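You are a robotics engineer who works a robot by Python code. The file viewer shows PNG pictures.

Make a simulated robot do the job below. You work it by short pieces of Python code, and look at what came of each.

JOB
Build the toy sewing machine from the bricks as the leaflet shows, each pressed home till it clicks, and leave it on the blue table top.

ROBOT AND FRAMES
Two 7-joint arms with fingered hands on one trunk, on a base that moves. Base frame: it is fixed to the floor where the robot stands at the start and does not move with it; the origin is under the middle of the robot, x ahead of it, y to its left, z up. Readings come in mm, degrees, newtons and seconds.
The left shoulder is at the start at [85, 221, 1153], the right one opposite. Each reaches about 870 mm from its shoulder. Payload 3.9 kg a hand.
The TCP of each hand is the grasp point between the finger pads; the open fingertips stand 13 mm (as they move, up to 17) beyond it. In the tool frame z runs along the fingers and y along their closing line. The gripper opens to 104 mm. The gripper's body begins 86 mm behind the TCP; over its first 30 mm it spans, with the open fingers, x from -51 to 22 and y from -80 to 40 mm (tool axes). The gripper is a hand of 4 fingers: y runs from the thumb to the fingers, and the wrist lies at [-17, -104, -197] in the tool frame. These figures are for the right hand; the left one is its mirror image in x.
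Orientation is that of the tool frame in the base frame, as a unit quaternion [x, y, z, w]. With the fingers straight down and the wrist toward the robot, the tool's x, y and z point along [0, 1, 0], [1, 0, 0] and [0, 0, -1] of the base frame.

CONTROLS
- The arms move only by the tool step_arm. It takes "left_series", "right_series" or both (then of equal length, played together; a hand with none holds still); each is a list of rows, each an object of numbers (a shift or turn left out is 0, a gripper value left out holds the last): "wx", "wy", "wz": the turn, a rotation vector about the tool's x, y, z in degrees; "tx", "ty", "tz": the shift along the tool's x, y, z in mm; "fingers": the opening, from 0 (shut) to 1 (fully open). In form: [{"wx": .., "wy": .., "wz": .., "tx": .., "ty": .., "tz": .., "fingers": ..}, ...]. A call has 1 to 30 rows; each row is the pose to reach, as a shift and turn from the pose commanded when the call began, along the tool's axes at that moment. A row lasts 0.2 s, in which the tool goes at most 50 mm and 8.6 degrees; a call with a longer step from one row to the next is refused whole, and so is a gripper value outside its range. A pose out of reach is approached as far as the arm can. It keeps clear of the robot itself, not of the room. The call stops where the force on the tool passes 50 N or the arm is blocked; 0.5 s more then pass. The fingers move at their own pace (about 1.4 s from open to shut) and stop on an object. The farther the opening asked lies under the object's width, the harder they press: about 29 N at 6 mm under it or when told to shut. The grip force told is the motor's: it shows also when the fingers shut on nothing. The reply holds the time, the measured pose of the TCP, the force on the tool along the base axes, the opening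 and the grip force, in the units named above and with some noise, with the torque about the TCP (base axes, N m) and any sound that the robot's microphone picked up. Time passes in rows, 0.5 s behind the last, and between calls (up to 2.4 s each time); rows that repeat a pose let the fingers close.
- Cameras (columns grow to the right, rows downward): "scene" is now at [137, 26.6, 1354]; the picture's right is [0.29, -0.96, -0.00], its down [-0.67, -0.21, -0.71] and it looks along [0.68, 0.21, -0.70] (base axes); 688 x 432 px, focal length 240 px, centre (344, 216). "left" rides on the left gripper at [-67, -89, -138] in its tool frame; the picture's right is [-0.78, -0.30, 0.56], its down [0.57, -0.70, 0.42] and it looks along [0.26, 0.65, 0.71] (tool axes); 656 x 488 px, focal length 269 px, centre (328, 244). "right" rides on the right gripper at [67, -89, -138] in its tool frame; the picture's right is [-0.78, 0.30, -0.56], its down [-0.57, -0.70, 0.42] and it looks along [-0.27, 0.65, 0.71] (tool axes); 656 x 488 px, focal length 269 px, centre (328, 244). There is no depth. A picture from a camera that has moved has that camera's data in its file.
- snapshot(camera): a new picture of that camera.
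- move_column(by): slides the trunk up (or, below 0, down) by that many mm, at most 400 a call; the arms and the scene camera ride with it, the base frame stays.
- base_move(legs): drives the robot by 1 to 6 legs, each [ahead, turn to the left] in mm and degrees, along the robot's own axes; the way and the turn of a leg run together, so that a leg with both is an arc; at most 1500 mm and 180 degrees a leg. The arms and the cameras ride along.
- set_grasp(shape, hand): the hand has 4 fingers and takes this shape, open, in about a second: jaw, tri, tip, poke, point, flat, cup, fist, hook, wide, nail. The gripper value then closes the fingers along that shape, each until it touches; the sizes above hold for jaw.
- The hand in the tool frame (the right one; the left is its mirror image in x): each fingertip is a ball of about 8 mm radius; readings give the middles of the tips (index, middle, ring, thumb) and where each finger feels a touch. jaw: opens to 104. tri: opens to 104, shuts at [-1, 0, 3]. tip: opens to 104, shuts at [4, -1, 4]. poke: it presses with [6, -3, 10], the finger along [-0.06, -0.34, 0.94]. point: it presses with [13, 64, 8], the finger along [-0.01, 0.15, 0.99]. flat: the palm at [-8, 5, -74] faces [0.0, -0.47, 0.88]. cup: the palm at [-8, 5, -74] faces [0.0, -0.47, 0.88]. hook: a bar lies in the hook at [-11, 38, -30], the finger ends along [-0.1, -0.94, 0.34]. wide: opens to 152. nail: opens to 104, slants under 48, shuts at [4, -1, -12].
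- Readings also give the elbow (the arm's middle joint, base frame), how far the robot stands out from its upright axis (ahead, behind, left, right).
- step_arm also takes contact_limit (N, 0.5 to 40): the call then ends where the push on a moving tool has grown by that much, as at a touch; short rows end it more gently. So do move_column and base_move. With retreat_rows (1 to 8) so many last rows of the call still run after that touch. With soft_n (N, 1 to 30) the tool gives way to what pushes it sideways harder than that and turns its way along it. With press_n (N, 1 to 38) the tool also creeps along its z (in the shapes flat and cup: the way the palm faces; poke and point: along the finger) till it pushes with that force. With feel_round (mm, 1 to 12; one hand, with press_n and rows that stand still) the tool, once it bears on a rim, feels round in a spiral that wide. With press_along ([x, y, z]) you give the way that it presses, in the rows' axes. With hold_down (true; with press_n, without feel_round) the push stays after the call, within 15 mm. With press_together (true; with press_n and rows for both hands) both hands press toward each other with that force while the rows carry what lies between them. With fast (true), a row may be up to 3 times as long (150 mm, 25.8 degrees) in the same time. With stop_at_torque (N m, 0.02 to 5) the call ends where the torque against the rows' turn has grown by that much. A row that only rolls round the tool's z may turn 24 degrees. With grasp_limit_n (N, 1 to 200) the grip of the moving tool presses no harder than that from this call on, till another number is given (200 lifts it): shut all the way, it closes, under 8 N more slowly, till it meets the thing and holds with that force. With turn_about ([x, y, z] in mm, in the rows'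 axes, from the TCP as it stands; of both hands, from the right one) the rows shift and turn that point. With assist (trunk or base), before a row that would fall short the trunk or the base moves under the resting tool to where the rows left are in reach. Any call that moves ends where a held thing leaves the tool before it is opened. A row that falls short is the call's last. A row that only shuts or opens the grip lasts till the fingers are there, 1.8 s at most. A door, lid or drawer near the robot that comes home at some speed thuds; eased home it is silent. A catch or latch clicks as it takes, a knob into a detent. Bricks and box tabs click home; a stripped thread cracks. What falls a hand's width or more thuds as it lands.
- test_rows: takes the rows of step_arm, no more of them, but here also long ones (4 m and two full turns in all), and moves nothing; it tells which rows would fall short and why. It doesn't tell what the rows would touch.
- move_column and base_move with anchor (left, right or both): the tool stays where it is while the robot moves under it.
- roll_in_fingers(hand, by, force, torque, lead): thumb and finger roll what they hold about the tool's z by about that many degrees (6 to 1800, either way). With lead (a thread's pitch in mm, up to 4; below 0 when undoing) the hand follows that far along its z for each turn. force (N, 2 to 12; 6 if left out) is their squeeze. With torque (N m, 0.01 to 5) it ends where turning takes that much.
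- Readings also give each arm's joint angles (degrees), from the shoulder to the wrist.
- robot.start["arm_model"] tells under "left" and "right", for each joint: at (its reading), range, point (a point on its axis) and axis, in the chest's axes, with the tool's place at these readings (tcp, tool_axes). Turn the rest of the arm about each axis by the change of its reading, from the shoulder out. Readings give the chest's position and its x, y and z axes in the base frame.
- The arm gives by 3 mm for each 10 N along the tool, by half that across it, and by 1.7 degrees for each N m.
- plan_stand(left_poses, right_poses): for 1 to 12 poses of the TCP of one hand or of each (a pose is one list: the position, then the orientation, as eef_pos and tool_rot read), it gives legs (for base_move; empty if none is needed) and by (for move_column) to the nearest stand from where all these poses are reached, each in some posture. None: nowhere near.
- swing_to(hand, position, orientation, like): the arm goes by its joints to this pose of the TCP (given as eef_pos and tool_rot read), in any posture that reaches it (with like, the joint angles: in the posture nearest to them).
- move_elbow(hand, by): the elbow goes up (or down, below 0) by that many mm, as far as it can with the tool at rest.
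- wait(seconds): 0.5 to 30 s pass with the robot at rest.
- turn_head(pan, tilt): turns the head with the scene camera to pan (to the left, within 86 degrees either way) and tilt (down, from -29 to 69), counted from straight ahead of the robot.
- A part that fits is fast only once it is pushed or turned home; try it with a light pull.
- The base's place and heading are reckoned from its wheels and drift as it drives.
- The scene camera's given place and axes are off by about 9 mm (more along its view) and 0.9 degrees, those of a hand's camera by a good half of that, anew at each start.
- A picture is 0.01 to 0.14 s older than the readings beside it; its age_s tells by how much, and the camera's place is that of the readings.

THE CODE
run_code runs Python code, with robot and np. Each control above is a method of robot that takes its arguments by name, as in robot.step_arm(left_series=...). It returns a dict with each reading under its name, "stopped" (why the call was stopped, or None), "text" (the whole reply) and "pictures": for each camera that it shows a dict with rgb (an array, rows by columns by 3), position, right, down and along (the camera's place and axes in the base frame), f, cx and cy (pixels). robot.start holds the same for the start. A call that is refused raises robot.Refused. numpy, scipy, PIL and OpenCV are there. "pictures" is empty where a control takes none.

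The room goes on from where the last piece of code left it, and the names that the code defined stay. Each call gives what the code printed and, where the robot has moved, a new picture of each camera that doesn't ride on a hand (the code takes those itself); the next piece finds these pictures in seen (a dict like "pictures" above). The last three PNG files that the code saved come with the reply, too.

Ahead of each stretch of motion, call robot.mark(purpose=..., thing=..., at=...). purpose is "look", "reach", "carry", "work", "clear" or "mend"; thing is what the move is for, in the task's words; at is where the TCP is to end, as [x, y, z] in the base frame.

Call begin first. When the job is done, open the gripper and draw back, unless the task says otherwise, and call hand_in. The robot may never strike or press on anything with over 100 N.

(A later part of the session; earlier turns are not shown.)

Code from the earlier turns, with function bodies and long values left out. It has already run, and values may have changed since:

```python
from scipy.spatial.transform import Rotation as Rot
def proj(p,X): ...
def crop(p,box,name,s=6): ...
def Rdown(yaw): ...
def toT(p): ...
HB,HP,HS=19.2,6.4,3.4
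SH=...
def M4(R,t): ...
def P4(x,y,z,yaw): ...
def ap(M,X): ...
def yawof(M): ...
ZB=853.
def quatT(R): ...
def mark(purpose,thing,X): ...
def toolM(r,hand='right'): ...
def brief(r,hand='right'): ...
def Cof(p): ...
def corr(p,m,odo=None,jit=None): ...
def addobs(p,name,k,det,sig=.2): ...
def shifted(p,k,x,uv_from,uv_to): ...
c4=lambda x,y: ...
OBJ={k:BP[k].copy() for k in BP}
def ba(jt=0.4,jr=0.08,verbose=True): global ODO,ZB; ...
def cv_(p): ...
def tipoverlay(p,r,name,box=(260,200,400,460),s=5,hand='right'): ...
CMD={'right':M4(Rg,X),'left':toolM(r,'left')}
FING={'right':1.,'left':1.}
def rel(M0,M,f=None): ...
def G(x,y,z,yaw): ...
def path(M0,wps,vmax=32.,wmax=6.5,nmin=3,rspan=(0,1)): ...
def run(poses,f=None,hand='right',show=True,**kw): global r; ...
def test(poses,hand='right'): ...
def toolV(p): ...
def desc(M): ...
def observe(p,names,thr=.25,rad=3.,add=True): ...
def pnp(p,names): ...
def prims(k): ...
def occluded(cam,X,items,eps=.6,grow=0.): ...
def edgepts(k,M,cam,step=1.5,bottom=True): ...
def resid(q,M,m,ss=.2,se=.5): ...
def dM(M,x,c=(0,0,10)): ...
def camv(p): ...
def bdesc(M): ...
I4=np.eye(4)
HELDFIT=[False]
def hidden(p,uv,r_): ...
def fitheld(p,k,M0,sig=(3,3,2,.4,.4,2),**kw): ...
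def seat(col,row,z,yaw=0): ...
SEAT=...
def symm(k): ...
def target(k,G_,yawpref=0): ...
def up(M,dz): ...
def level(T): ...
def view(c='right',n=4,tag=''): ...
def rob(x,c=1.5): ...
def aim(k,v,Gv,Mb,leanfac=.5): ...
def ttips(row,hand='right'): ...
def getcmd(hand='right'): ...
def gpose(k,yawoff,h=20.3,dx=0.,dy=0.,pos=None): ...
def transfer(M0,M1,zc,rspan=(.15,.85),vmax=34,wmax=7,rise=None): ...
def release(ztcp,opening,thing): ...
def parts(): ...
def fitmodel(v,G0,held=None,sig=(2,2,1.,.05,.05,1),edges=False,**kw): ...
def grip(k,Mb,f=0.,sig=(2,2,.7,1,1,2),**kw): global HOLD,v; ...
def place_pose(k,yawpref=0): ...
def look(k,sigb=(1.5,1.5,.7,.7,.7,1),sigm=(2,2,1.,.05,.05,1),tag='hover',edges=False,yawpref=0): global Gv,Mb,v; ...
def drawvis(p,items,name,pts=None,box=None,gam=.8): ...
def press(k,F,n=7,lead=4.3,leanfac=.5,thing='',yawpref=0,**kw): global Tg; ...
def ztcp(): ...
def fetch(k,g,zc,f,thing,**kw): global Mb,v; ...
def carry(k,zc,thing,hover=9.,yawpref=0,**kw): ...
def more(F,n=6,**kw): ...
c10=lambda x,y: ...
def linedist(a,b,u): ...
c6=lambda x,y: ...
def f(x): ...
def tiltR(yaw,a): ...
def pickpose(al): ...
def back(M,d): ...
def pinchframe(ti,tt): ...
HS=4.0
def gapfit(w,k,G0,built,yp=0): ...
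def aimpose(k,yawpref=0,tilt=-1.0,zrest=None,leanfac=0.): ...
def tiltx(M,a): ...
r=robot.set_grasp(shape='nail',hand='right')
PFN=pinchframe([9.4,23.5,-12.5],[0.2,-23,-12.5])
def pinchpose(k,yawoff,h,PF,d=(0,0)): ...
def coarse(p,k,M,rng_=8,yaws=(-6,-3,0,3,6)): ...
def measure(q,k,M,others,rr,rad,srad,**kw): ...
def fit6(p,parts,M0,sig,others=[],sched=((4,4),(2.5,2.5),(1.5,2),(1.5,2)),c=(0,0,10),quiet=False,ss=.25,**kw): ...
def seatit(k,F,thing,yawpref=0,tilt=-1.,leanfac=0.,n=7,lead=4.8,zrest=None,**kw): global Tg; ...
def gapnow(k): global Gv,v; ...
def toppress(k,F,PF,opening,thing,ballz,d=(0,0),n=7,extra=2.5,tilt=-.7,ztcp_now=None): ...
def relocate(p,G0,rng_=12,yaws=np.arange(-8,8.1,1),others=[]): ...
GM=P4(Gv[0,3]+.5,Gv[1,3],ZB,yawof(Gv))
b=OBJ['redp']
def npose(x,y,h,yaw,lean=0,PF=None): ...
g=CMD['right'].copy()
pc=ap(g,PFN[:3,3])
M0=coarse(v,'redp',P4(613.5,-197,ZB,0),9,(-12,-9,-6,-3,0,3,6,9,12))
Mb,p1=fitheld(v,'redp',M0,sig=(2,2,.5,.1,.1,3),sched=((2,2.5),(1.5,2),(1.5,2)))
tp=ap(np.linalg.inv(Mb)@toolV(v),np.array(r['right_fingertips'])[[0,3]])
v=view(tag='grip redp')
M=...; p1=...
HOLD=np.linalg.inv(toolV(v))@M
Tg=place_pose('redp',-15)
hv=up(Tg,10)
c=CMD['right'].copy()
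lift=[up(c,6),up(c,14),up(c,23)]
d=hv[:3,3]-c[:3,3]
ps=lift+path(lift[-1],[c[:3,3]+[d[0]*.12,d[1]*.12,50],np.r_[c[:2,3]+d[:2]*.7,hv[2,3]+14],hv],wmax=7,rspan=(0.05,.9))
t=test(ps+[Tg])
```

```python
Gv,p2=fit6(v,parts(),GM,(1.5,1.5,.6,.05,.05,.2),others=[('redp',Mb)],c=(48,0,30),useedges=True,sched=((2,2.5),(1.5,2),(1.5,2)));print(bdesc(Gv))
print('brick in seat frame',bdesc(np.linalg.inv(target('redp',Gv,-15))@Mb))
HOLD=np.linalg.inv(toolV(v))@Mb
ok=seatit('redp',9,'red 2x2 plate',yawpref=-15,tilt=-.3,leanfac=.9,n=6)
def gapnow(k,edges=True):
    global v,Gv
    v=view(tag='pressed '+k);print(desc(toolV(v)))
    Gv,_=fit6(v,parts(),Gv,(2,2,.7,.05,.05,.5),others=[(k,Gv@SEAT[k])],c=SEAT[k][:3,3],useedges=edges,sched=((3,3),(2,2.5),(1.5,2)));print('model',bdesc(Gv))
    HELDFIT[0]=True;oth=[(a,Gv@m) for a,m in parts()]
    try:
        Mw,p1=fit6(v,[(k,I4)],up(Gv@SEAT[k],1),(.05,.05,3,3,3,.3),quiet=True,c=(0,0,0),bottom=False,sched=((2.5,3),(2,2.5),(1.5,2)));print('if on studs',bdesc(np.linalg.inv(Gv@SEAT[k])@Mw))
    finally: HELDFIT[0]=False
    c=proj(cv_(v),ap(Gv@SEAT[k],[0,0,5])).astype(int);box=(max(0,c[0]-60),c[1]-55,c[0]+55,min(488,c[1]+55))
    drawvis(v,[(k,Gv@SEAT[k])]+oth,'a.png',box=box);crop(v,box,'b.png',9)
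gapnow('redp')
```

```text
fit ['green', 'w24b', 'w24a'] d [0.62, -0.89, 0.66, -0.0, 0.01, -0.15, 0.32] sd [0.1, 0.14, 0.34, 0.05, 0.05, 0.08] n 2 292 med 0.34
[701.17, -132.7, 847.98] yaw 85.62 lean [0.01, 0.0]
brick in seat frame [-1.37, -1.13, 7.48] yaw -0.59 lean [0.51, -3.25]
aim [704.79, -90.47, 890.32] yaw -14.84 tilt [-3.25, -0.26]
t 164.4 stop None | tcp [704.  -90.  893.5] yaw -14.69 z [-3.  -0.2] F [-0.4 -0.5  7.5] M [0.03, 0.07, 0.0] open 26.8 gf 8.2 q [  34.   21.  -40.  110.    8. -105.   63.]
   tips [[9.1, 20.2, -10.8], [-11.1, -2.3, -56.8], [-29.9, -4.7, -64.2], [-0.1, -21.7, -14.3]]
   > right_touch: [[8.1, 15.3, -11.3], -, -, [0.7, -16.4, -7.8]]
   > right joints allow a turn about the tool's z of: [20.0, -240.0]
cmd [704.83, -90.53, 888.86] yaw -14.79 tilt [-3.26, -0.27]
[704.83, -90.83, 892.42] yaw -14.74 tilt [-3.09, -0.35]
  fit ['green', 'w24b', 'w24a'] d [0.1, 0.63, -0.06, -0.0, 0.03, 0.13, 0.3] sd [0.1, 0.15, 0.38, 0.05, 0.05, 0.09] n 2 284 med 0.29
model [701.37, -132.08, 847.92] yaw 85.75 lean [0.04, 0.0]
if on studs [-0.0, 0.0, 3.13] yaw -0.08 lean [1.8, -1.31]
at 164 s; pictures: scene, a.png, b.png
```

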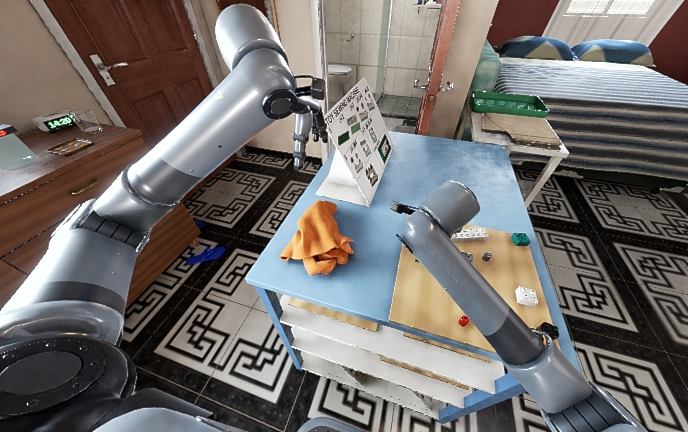

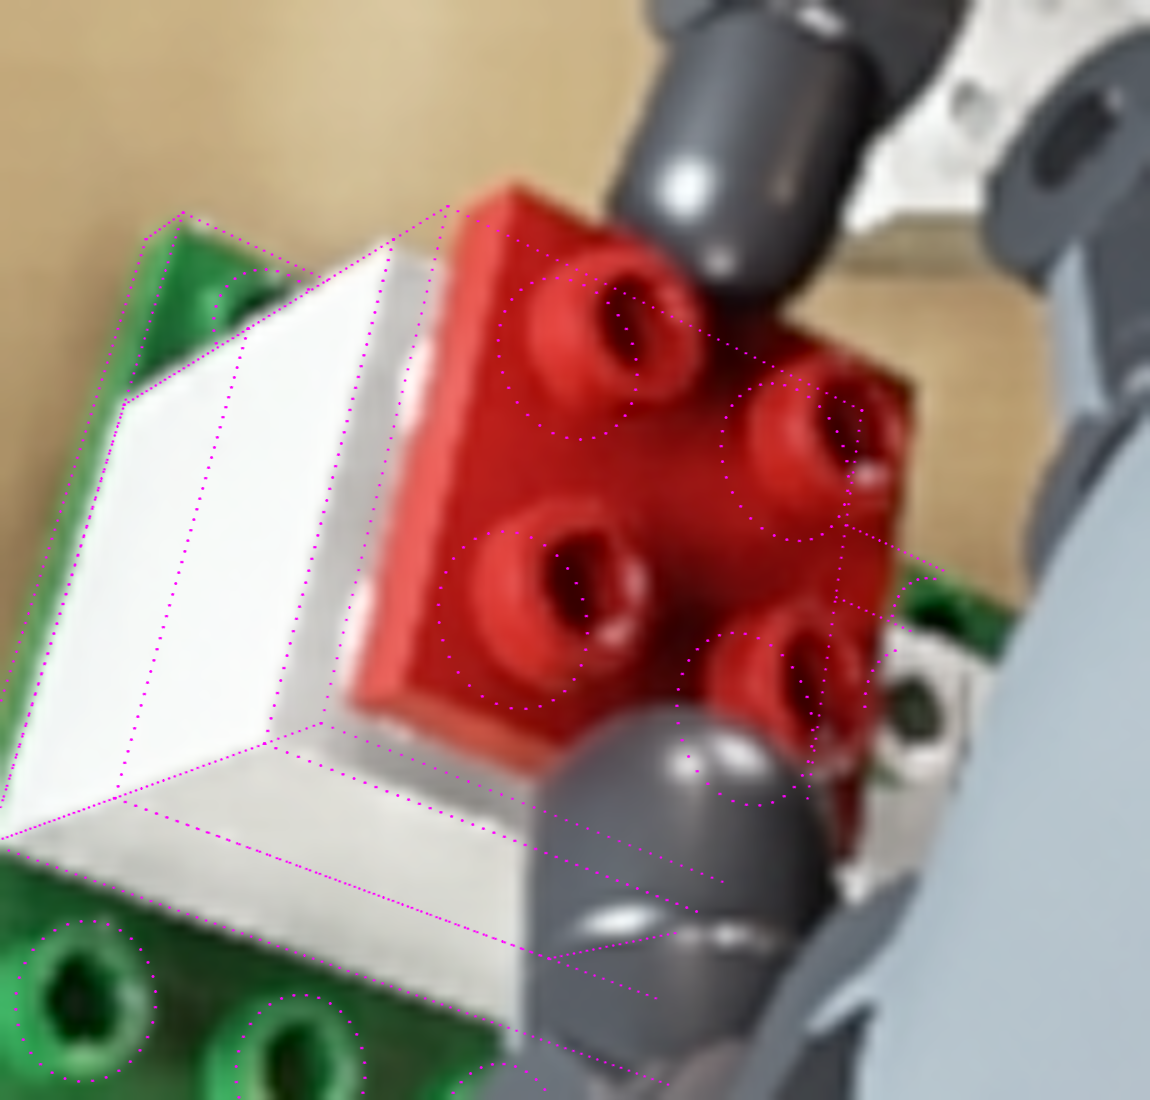

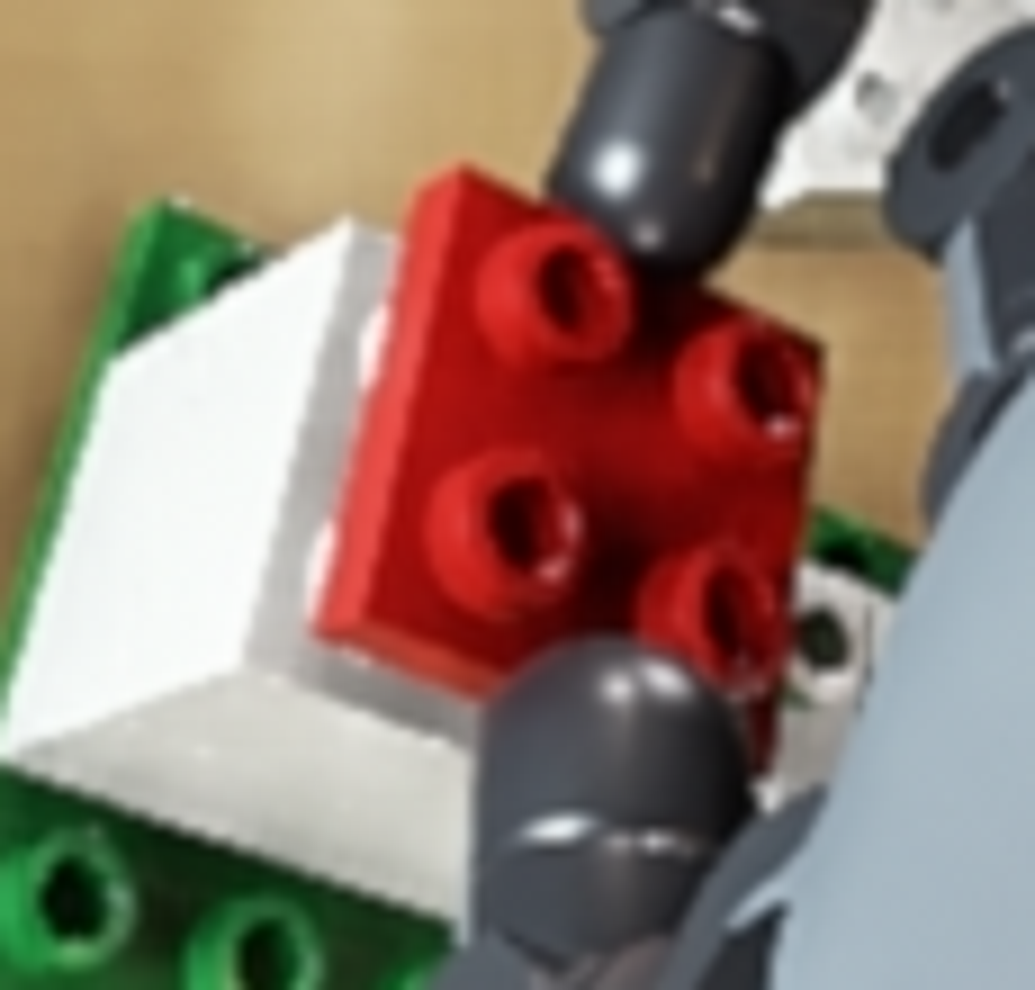

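```python
def restfit(k,z=4.0,yawpref=0,lean=1.):
    global Mb,HOLD
    Tt=target(k,Gv,yawpref);M0=up(Tt,z)
    if SH[k][0]>1: M0=coarse(v,k,M0,4,(-3,-1.5,0,1.5,3))
    Mb,p1=fitheld(v,k,M0,sig=(2,2,.15,lean,lean,2),sched=((2,2.5),(1.5,2),(1.5,2)),c=(0,0,0))
    print('in seat frame',bdesc(np.linalg.inv(Tt)@Mb),'world offset',np.round(Mb[:3,3]-Tt[:3,3],2).tolist());Hn=np.linalg.inv(toolV(v))@Mb;print('moved in hand',np.round(Hn[:3,3]-HOLD[:3,3],2).tolist());HOLD=Hn
    c=proj(cv_(v),ap(Tt,[0,0,5])).astype(int);box=(max(0,c[0]-60),c[1]-55,c[0]+55,min(488,c[1]+55))
    drawvis(v,[(k,Mb)]+[(a,Gv@m) for a,m in parts()],'a.png',p1,box=box)
restfit('redp',4.,-15)
```

```text
fit ['redp'] d [0.01, -0.64, -0.09, 0.11, 0.7, -0.22, 0.6] sd [0.12, 0.14, 0.15, 0.58, 0.54, 0.34] n 4 83 med 0.37
in seat frame [1.89, 1.81, 3.91] yaw -0.22 lean [0.06, 0.7] world offset [1.67, -2.02, 3.91]
moved in hand [-0.36, 1.62, -1.82]
at 164 s; pictures: a.png
```

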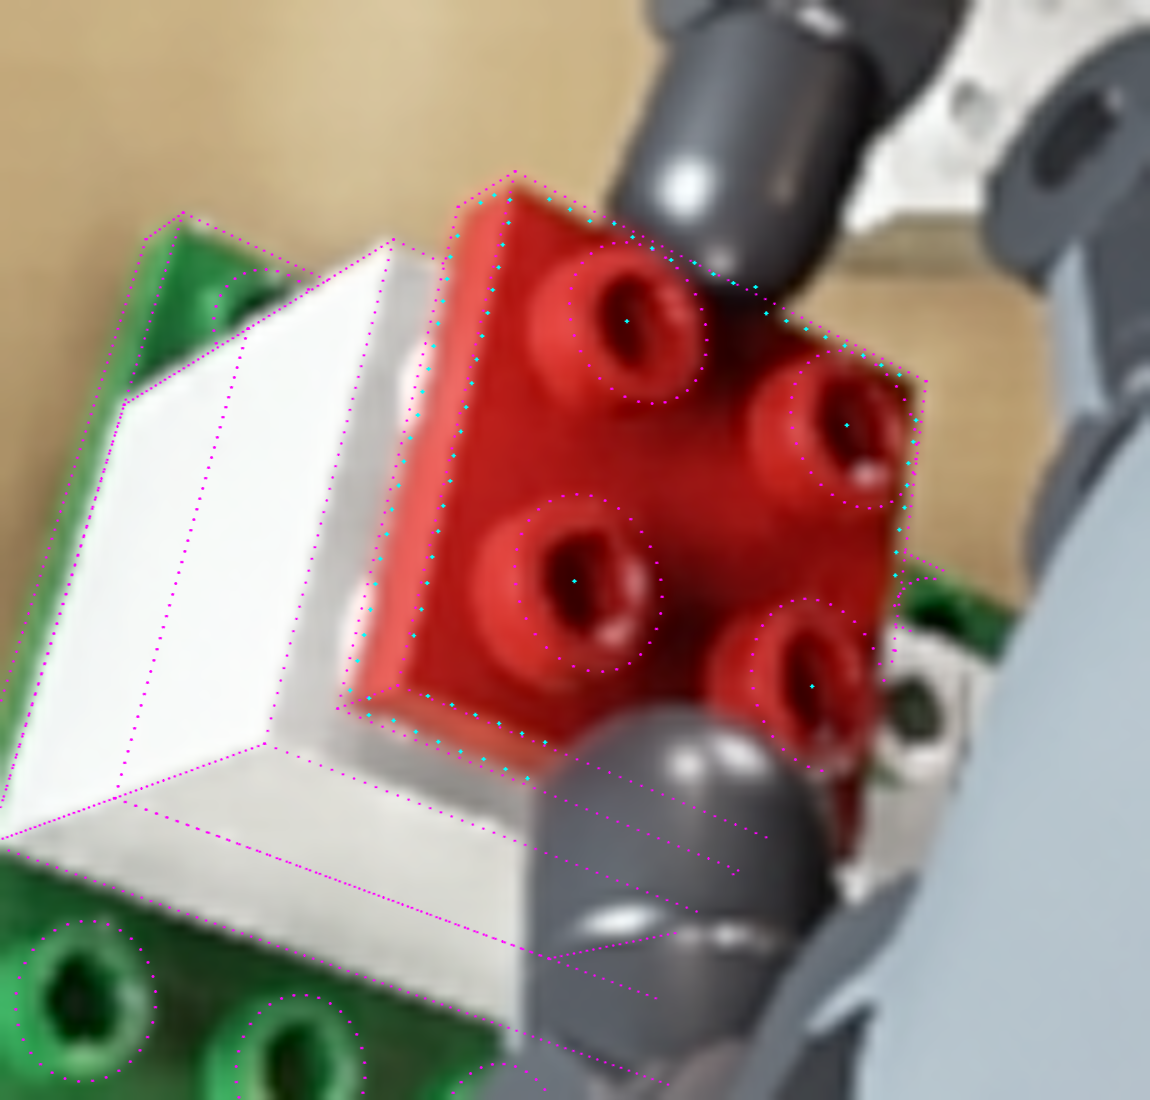

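```python
def slide(k,yawpref,F,n=4,ease=2.,gain=1.1):
    Tt=target(k,Gv,yawpref);d=(Tt[:3,3]-Mb[:3,3])*gain;d[2]=0;c=up(CMD['right'],ease)
    dy=(yawof(Tt)-yawof(Mb)+180)%360-180;pc=ap(np.linalg.inv(toolV(v)),Mb[:3,3])
    ps=[dM(c,np.r_[d*s,0,0,dy*s],pc) for s in (0,.35,.7,1)]
    run(ps,show=False);return more(F,n)
ok=slide('redp',-15,10)
gapnow('redp')
```

```text
t 166.4 stop None | tcp [702.8 -88.8 893.9] yaw -14.77 z [-3.  -0.2] F [ 1.3 -3.2  8.8] M [0.08, 0.06, 0.02] open 27.2 gf 8.4 q [  34.   21.  -40.  110.    8. -105.   64.]
   tips [[8.6, 20.2, -12.2], [-11.1, -2.3, -56.8], [-29.9, -4.7, -64.2], [0.3, -20.8, -14.3]]
   > right_touch: [[7.3, 14.8, -11.7], -, -, [0.7, -15.5, -7.9]]
   > right joints allow a turn about the tool's z of: [20.0, -240.0]
cmd [702.86, -88.7, 887.09] yaw -14.56 tilt [-3.24, -0.28]
[702.94, -89.86, 892.54] yaw -14.77 tilt [-3.07, -0.35]
  fit ['green', 'w24b', 'w24a'] d [-0.84, -0.47, 0.17, -0.01, 0.02, 0.1, 0.26] sd [0.1, 0.15, 0.4, 0.05, 0.05, 0.09] n 2 271 med 0.28
model [700.6, -132.56, 848.09] yaw 85.85 lean [0.05, 0.01]
if on studs [-0.0, 0.01, 3.81] yaw 0.04 lean [7.13, 1.53]
at 166 s; pictures: scene, a.png, b.png
```

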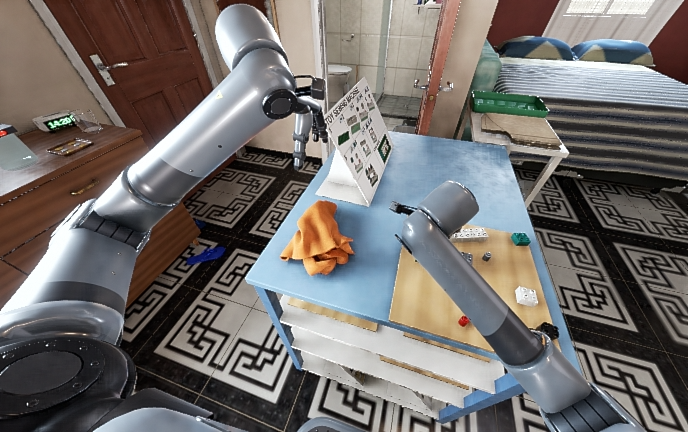

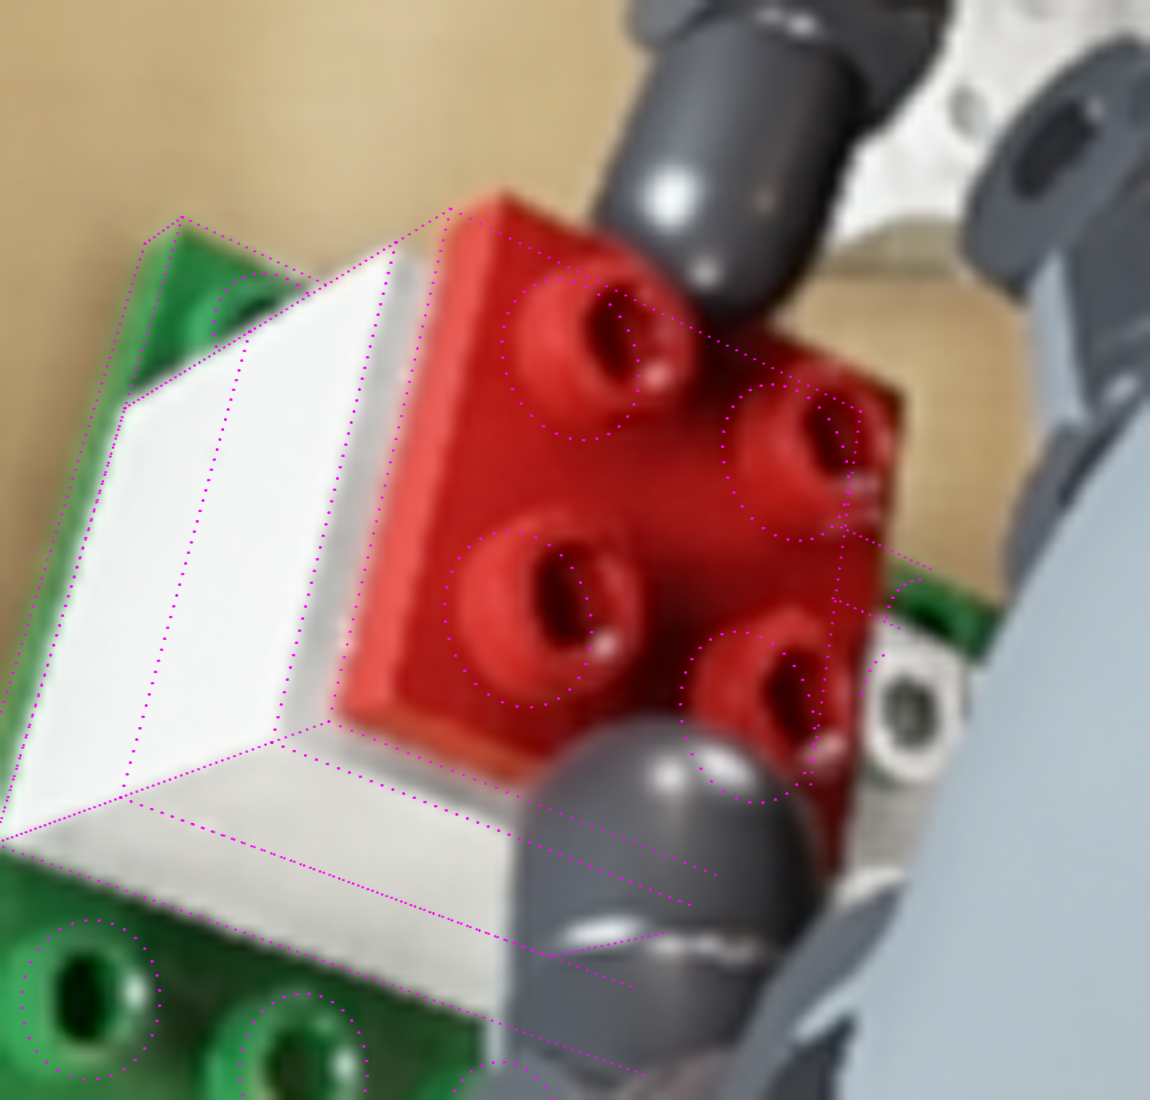

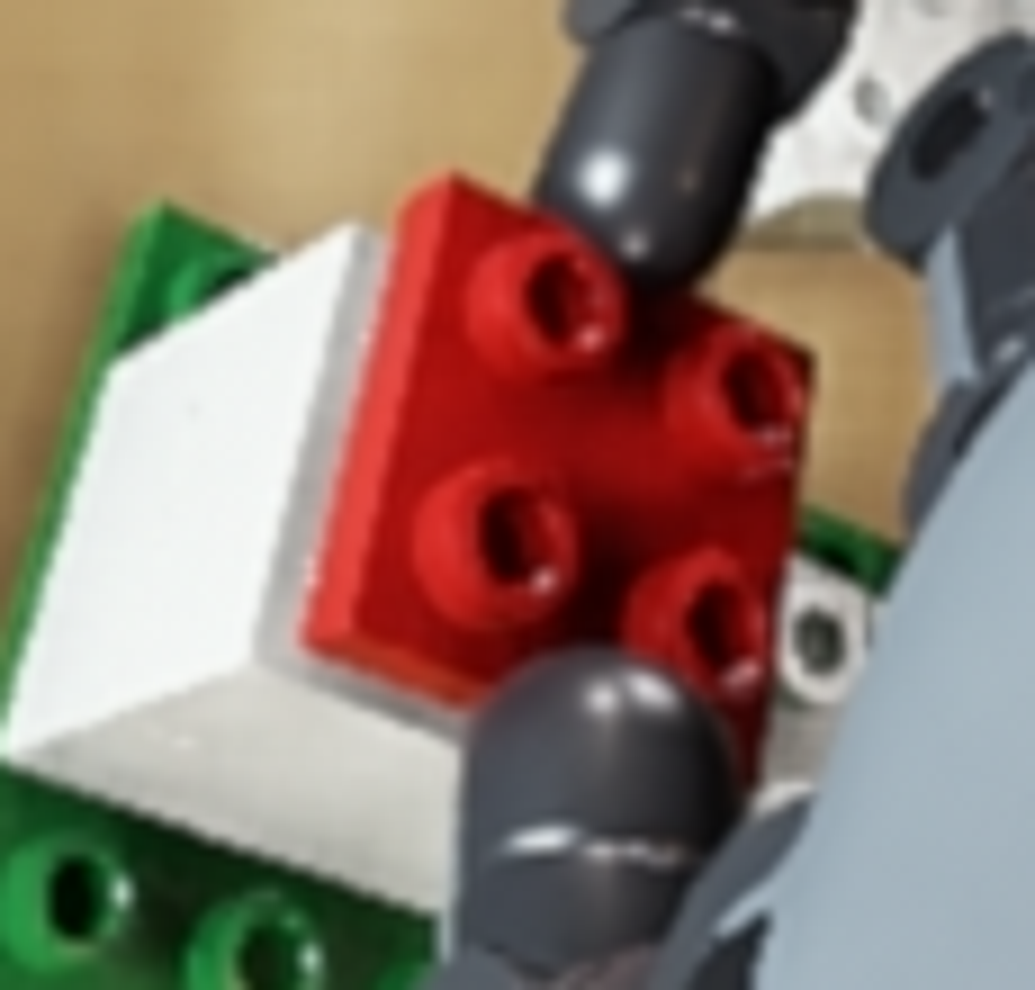

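```python
restfit('redp',4.,-15)
c=CMD['right'].copy();c[:3,3]+=[-0.2,0.2,0]
run([up(c,4),up(c,7.5),up(c,7.5)],show=False)
ok=more(10,6)
gapnow('redp')
```

```text
fit ['redp'] d [0.25, -0.81, -0.06, -0.35, 0.14, 0.22, 0.56] sd [0.12, 0.15, 0.15, 0.58, 0.54, 0.33] n 4 79 med 0.28
in seat frame [1.04, 0.81, 3.94] yaw 0.22 lean [-0.36, 0.12] world offset [0.73, -1.1, 3.94]
moved in hand [-0.48, 0.24, -0.09]
t 168.5 stop None | tcp [703.5 -87.2 889.3] yaw -14.61 z [-3.  -0.2] F [0.1 1.  9.8] M [0.01, 0.03, -0.03] open 26.6 gf 7.4 q [  34.   21.  -40.  110.    8. -105.   64.]
   tips [[9.2, 19.0, -13.1], [-11.1, -2.3, -56.8], [-29.9, -4.7, -64.2], [0.0, -21.8, -13.6]]
   > right_touch: [[6.9, 14.2, -11.3], -, -, [0.5, -17.3, -6.7]]
   > right joints allow a turn about the tool's z of: [20.0, -240.0]
cmd [701.75, -88.07, 884.9] yaw -14.58 tilt [-3.25, -0.28]
[702.66, -87.39, 889.74] yaw -14.65 tilt [-2.98, -0.3]
  fit ['green', 'w24b', 'w24a'] d [-0.6, 2.19, 0.87, -0.01, 0.0, -0.05, 0.23] sd [0.1, 0.16, 0.37, 0.05, 0.05, 0.08] n 2 253 med 0.54
model [699.96, -130.37, 848.97] yaw 85.80 lean [0.05, 0.02]
if on studs [0.01, -0.01, 0.34] yaw 0.08 lean [-0.38, 5.05]
at 169 s; pictures: scene, a.png, b.png
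```

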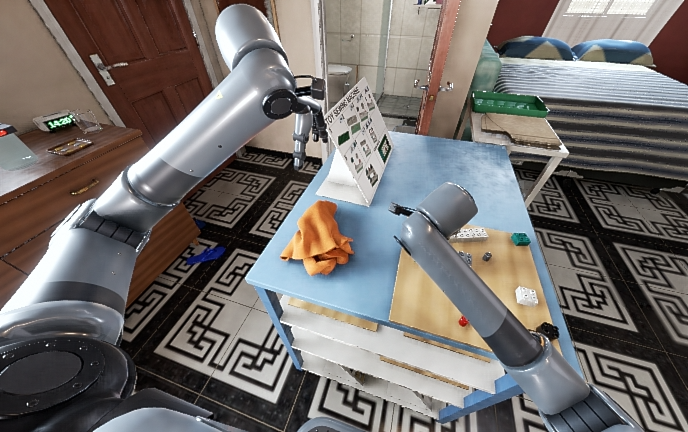

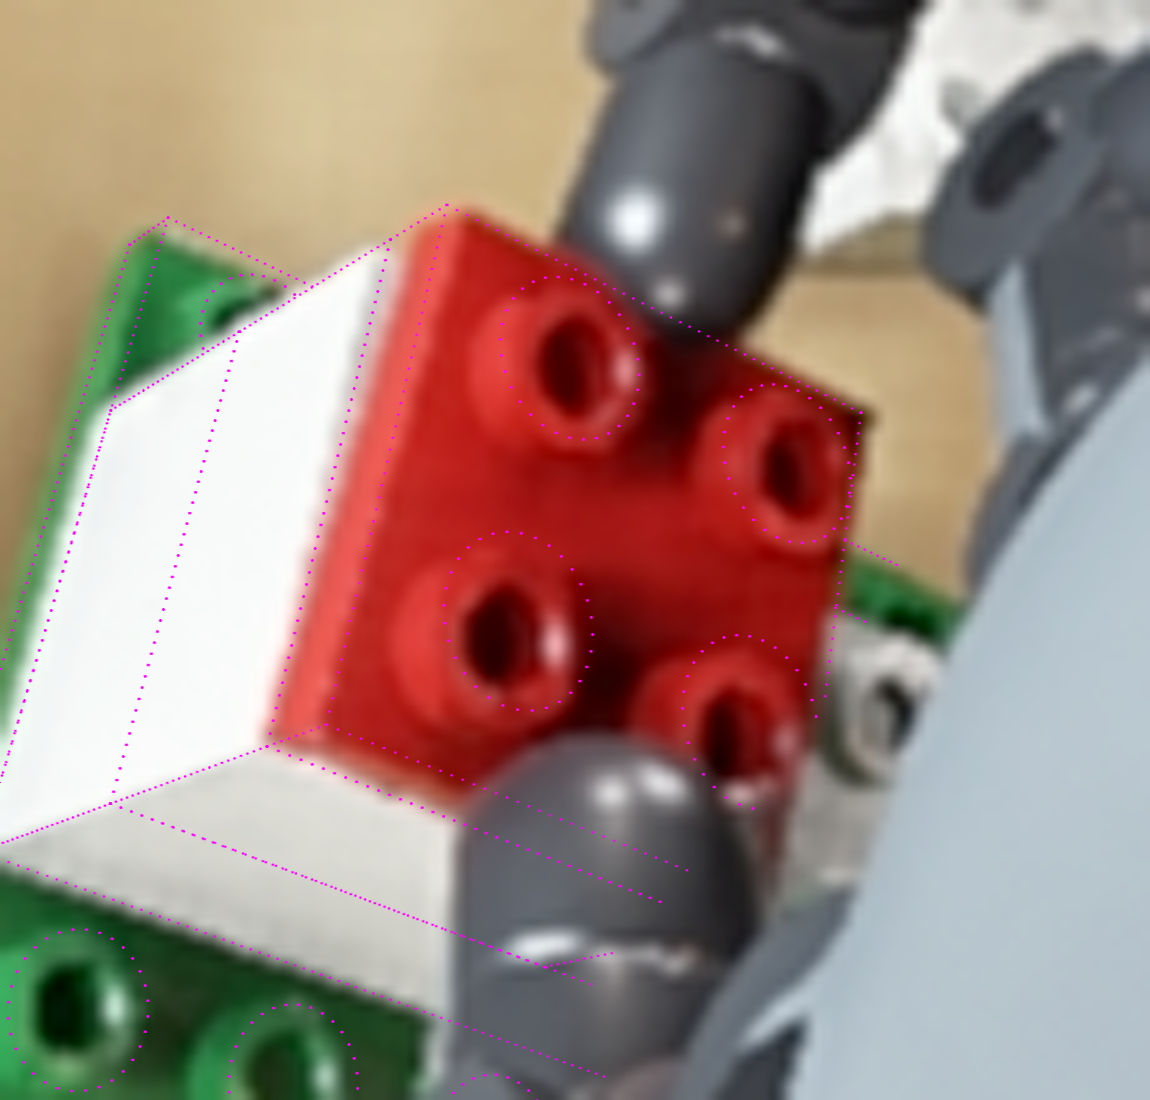

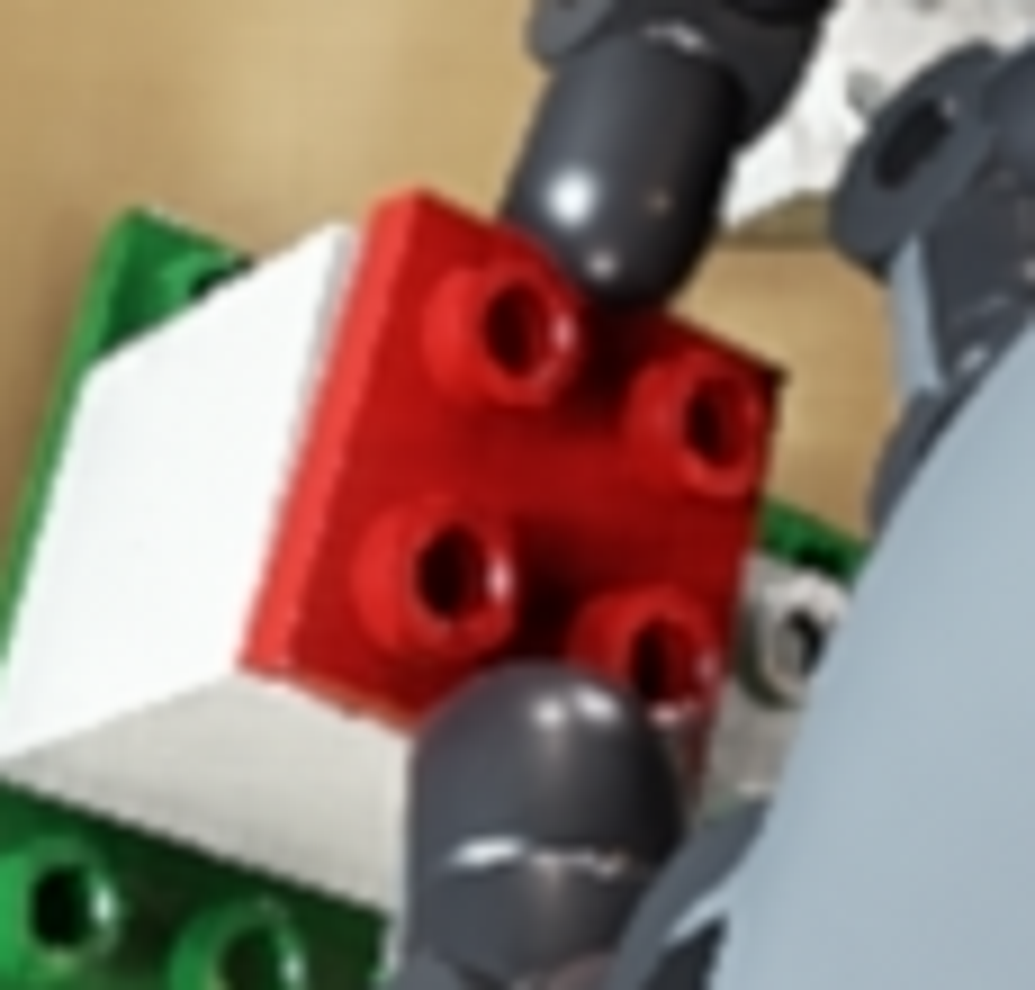

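```python
c=CMD['right'].copy();Tt=Gv@SEAT['redp'];off=np.clip(c[:2,3]-toolV(v)[:2,3],-1,1)
PFT=pinchframe([7,10,4.5],[0,-11,3.5])
h=M4(Rot.from_euler('y',.5,degrees=True).as_matrix()@Rdown(yawof(Gv)-90),np.r_[Tt[:2,3]+off+[1.5,0],ZB+SEAT['redp'][2,3]+HP+HS+14])@np.linalg.inv(PFT);print(desc(h))
mark('clear','red 2x2 plate',h[:3,3])
ps=[up(c,4),up(c,4)]+path(up(c,4),[up(c,16)[:3,3],h],vmax=14)
t=test(ps)
run(ps,[0.]+[0.4]*(len(ps)-1),grasp_limit_n=200)
r=robot.set_grasp(shape='tip',hand='right');FING['right']=1.
mark('work','red 2x2 plate',h[:3,3]-[0,0,6])
run([h],0.05)
v=view(tag='tip over redp');print(desc(toolV(v)),'|',desc(CMD['right']))
Gv,_=fit6(v,parts(),GM,(2,2,.7,.05,.05,.5),others=[('redp',Gv@SEAT['redp'])],c=SEAT['redp'][:3,3],useedges=True,sched=((3,3),(2,2.5),(1.5,2)));print('model',bdesc(Gv))
print('tips in seat',ap(np.linalg.inv(Gv@SEAT['redp'])@toolV(v),np.array(r['right_fingertips'])[[0,3]]))
drawvis(v,[('redp',Gv@SEAT['redp'])]+[(a,Gv@m) for a,m in parts()],'a.png')
```

```text
[703.08, -86.58, 920.5] yaw -22.65 tilt [2.08, -0.19]
every row is in reach
right fingertips at the last pose, as now bent (base frame): [[717.0, 131.0, 934.0], [692.0, 113.0, 977.0], [688.0, 94.0, 985.0], [675.0, 126.0, 934.0]]
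t 170.9 stop None | tcp [702.4 -86.8 920.8] yaw -22.79 z [ 2.  -0.2] F [0.7 0.4 0. ] M [-0.02, -0.0, 0.02] open 41.9 gf 0.1 q [  36.   19.  -41.  111.    2. -110.   70.]
   tips [[10.0, 27.4, -11.3], [-11.1, -3.7, -46.4], [-29.9, -6.5, -53.7], [-0.8, -29.7, -14.2]]
   > right joints allow a turn about the tool's z of: [10.0, -260.0]
t 173.9 stop None | tcp [702.6 -86.9 920.7] yaw -22.79 z [ 2.  -0.2] F [0.2 0.2 0.1] M [-0.04, 0.0, 0.03] open 6.1 gf 0.1 q [  36.   19.  -41.  111.    2. -110.   70.]
   tips [[7.1, 1.6, 2.2], [-9.8, -3.0, -49.7], [-30.4, -6.2, -57.6], [-0.1, -7.3, 2.2]]
   > right joints allow a turn about the tool's z of: [10.0, -260.0]
[703.9, -86.75, 920.11] yaw -22.80 tilt [2.07, -0.35] | [703.08, -86.58, 920.5] yaw -22.65 tilt [2.08, -0.19]
  fit ['green', 'w24b', 'w24a'] d [-1.85, 1.42, 0.31, 0.03, 0.03, 0.57, 0.37] sd [0.08, 0.16, 0.38, 0.05, 0.05, 0.07] n 4 411 med 0.45
model [699.28, -130.4, 847.61] yaw 86.34 lean [0.03, -0.03]
tips in seat [[ 2.1 -5.7 25.6]
 [-1.8  5.1 25.2]]
at 174 s; pictures: scene, a.png
```

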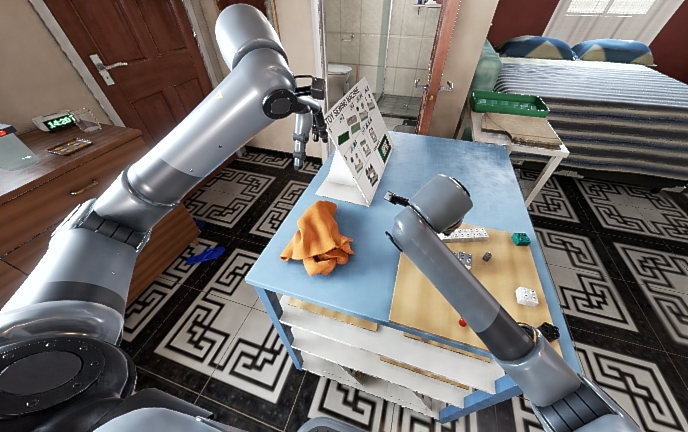

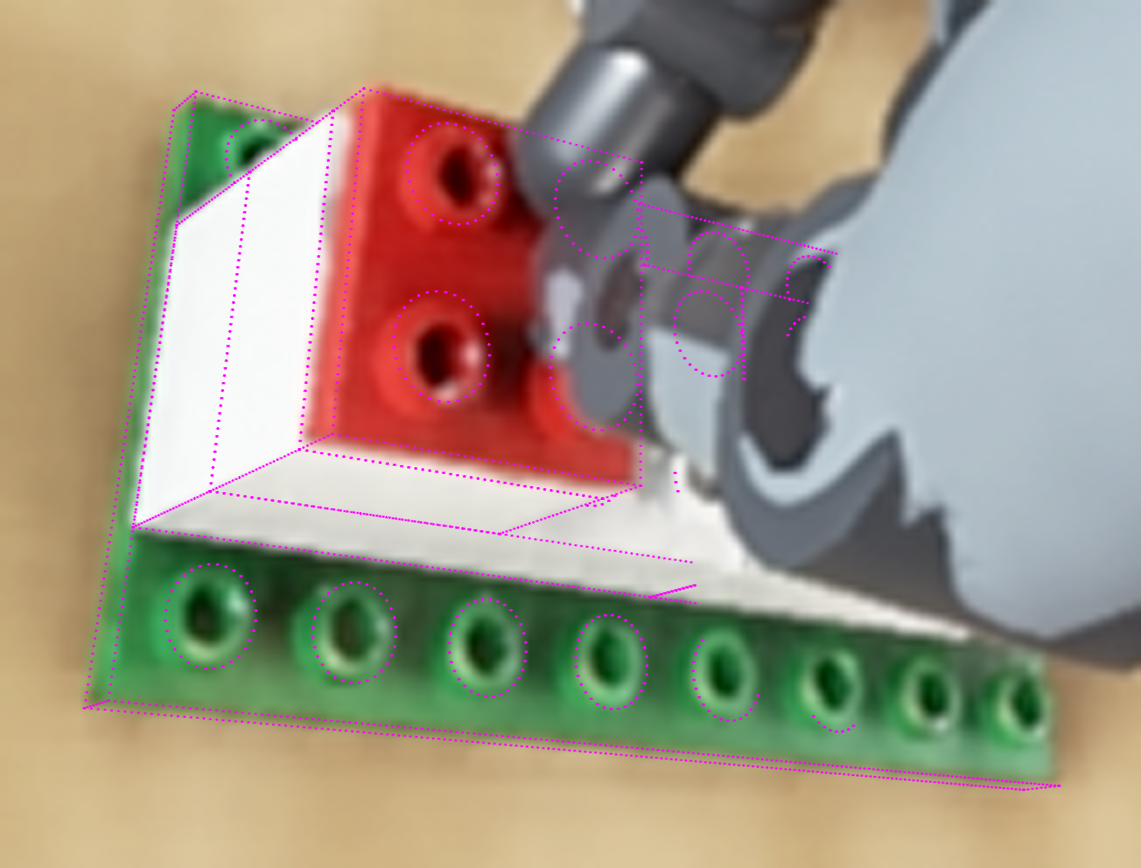

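```python
c=CMD['right'].copy();c=dM(c,np.array([0.8,0,-3.,0,2.3,0]),[3.5,-3,2.2]);print(desc(c))
run([c],show=False)
ok=more(22,8)
gapnow('redp')
```

```text
[703.97, -86.58, 917.44] yaw -22.64 tilt [-0.22, -0.19]
t 176.5 stop None | tcp [702.9 -86.9 917.7] yaw -22.69 z [0.2 0.5] F [-0.5 -1.2 22. ] M [0.18, 0.25, 0.03] open 5.2 gf 0.0 q [  36.   18.  -40.  110.    3. -110.   70.]
   tips [[7.8, 10.7, 3.5], [-11.4, -3.0, -45.8], [-29.5, -7.2, -53.7], [0.7, -10.0, 1.8]]
   > right_touch: [-, -, -, [2.8, -12.3, 12.3]]
   > right joints allow a turn about the tool's z of: [10.0, -260.0]
cmd [703.93, -86.94, 904.6] yaw -22.63 tilt [-0.23, -0.22]
[703.17, -86.12, 915.42] yaw -22.80 tilt [0.23, 0.3]
  fit ['green', 'w24b', 'w24a'] d [0.16, -0.45, -0.5, 0.02, 0.01, 0.05, 0.35] sd [0.07, 0.14, 0.34, 0.05, 0.05, 0.08] n 4 378 med 0.4
model [699.47, -130.84, 847.09] yaw 86.38 lean [0.04, -0.05]
if on studs [-0.0, 0.01, 1.2] yaw 0.05 lean [-0.65, 5.67]
at 177 s; pictures: scene, a.png, b.png
```

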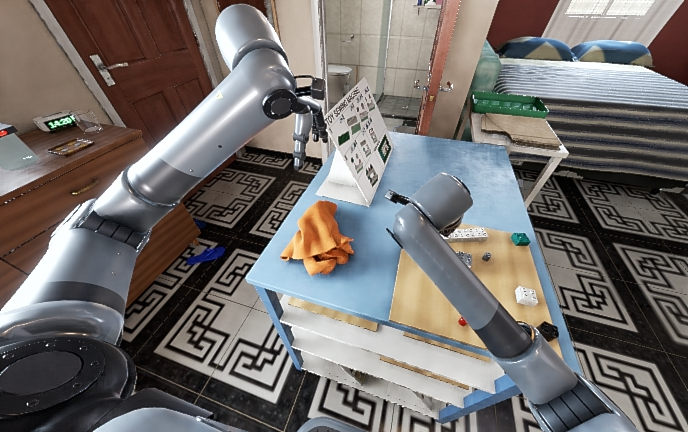

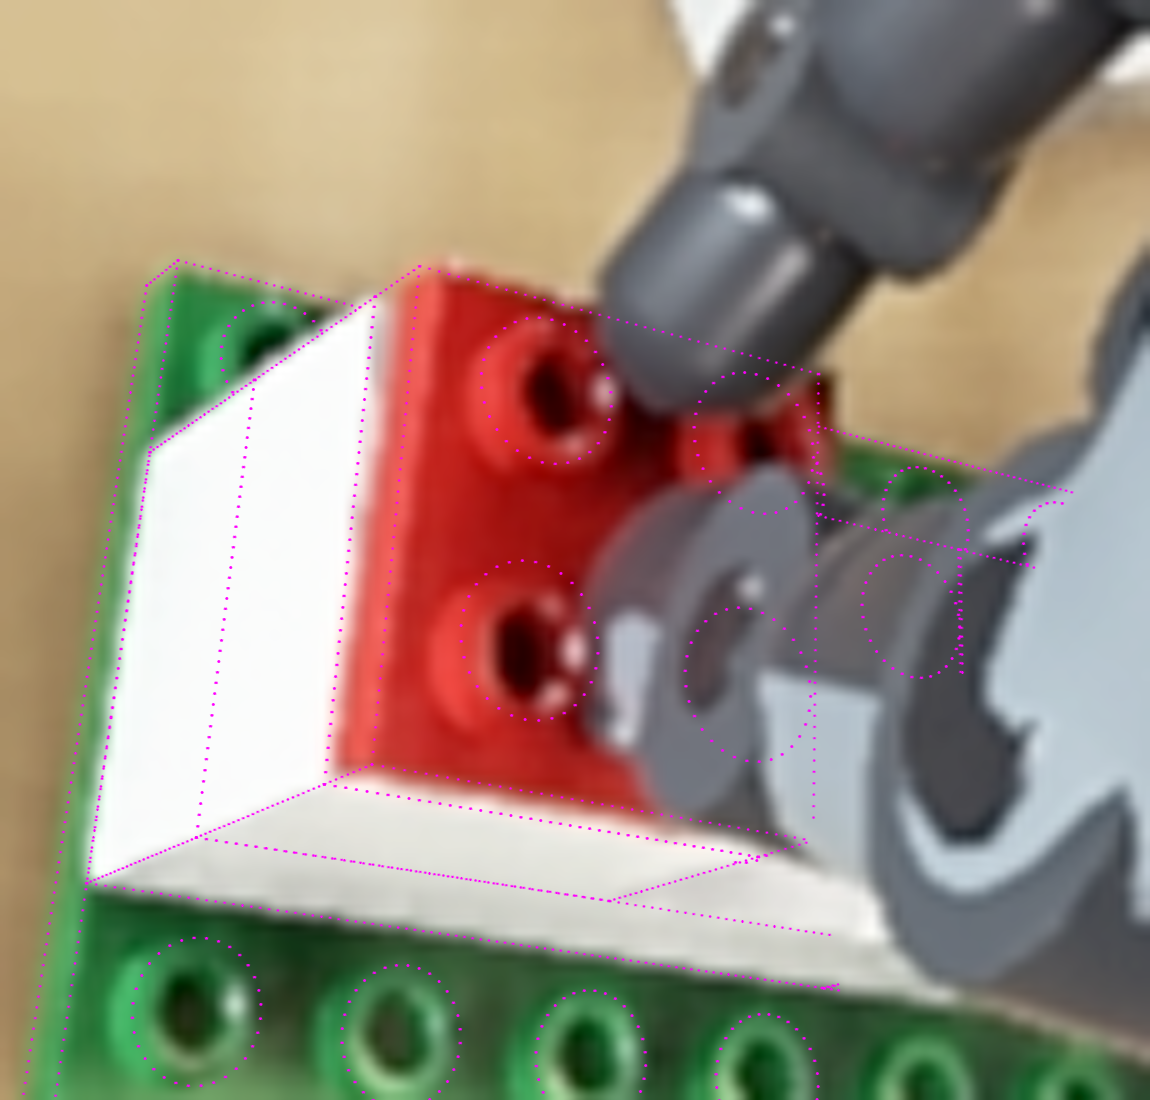

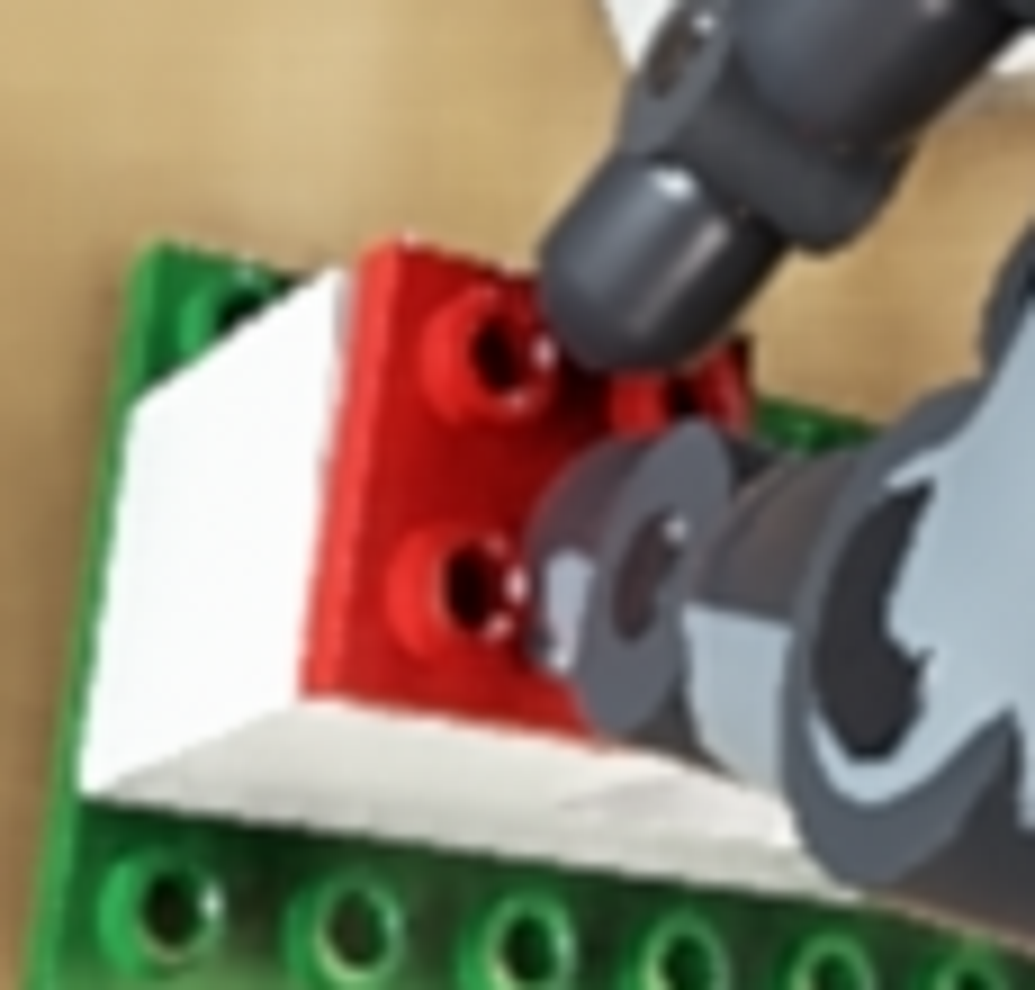

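```python
c=CMD['right'].copy();a=up(c,17.5);b=a.copy();b[:3,3]+=[15,-1.5,0]
mark('work','red 2x2 plate',b[:3,3]-[0,0,5])
run([up(c,9),a,M4(a[:3,:3],(a[:3,3]+b[:3,3])/2+[0,0,.5]),b],show=False)
ok=more(22,8)
gapnow('redp')
```

```text
t 179.7 stop None | tcp [717.4 -86.8 911.6] yaw -22.69 z [0.4 0.3] F [-0.2 -0.2 20.8] M [0.13, 0.19, 0.01] open 5.9 gf 0.0 q [  36.   18.  -39.  107.    3. -108.   69.]
   tips [[7.8, 10.7, 3.5], [-11.4, -3.0, -45.8], [-29.5, -7.2, -53.7], [0.4, -9.2, 2.3]]
   > right_touch: [-, -, -, [0.9, -11.9, 11.2]]
   > right joints allow a turn about the tool's z of: [30.0, -250.0]
   > heard: click
cmd [718.4, -89.08, 899.48] yaw -22.63 tilt [-0.25, -0.2]
[716.84, -87.83, 910.74] yaw -22.85 tilt [0.35, 0.24]
  fit ['green', 'w24b', 'w24a'] d [-0.37, -0.46, -0.45, -0.0, 0.04, -0.07, 0.35] sd [0.05, 0.11, 0.24, 0.05, 0.05, 0.05] n 7 437 med 0.24
model [699.01, -131.29, 846.64] yaw 86.31 lean [0.08, -0.05]
if on studs [-0.0, 0.01, -1.31] yaw 0.14 lean [-2.69, 2.71]
at 180 s; pictures: scene, a.png, b.png
```

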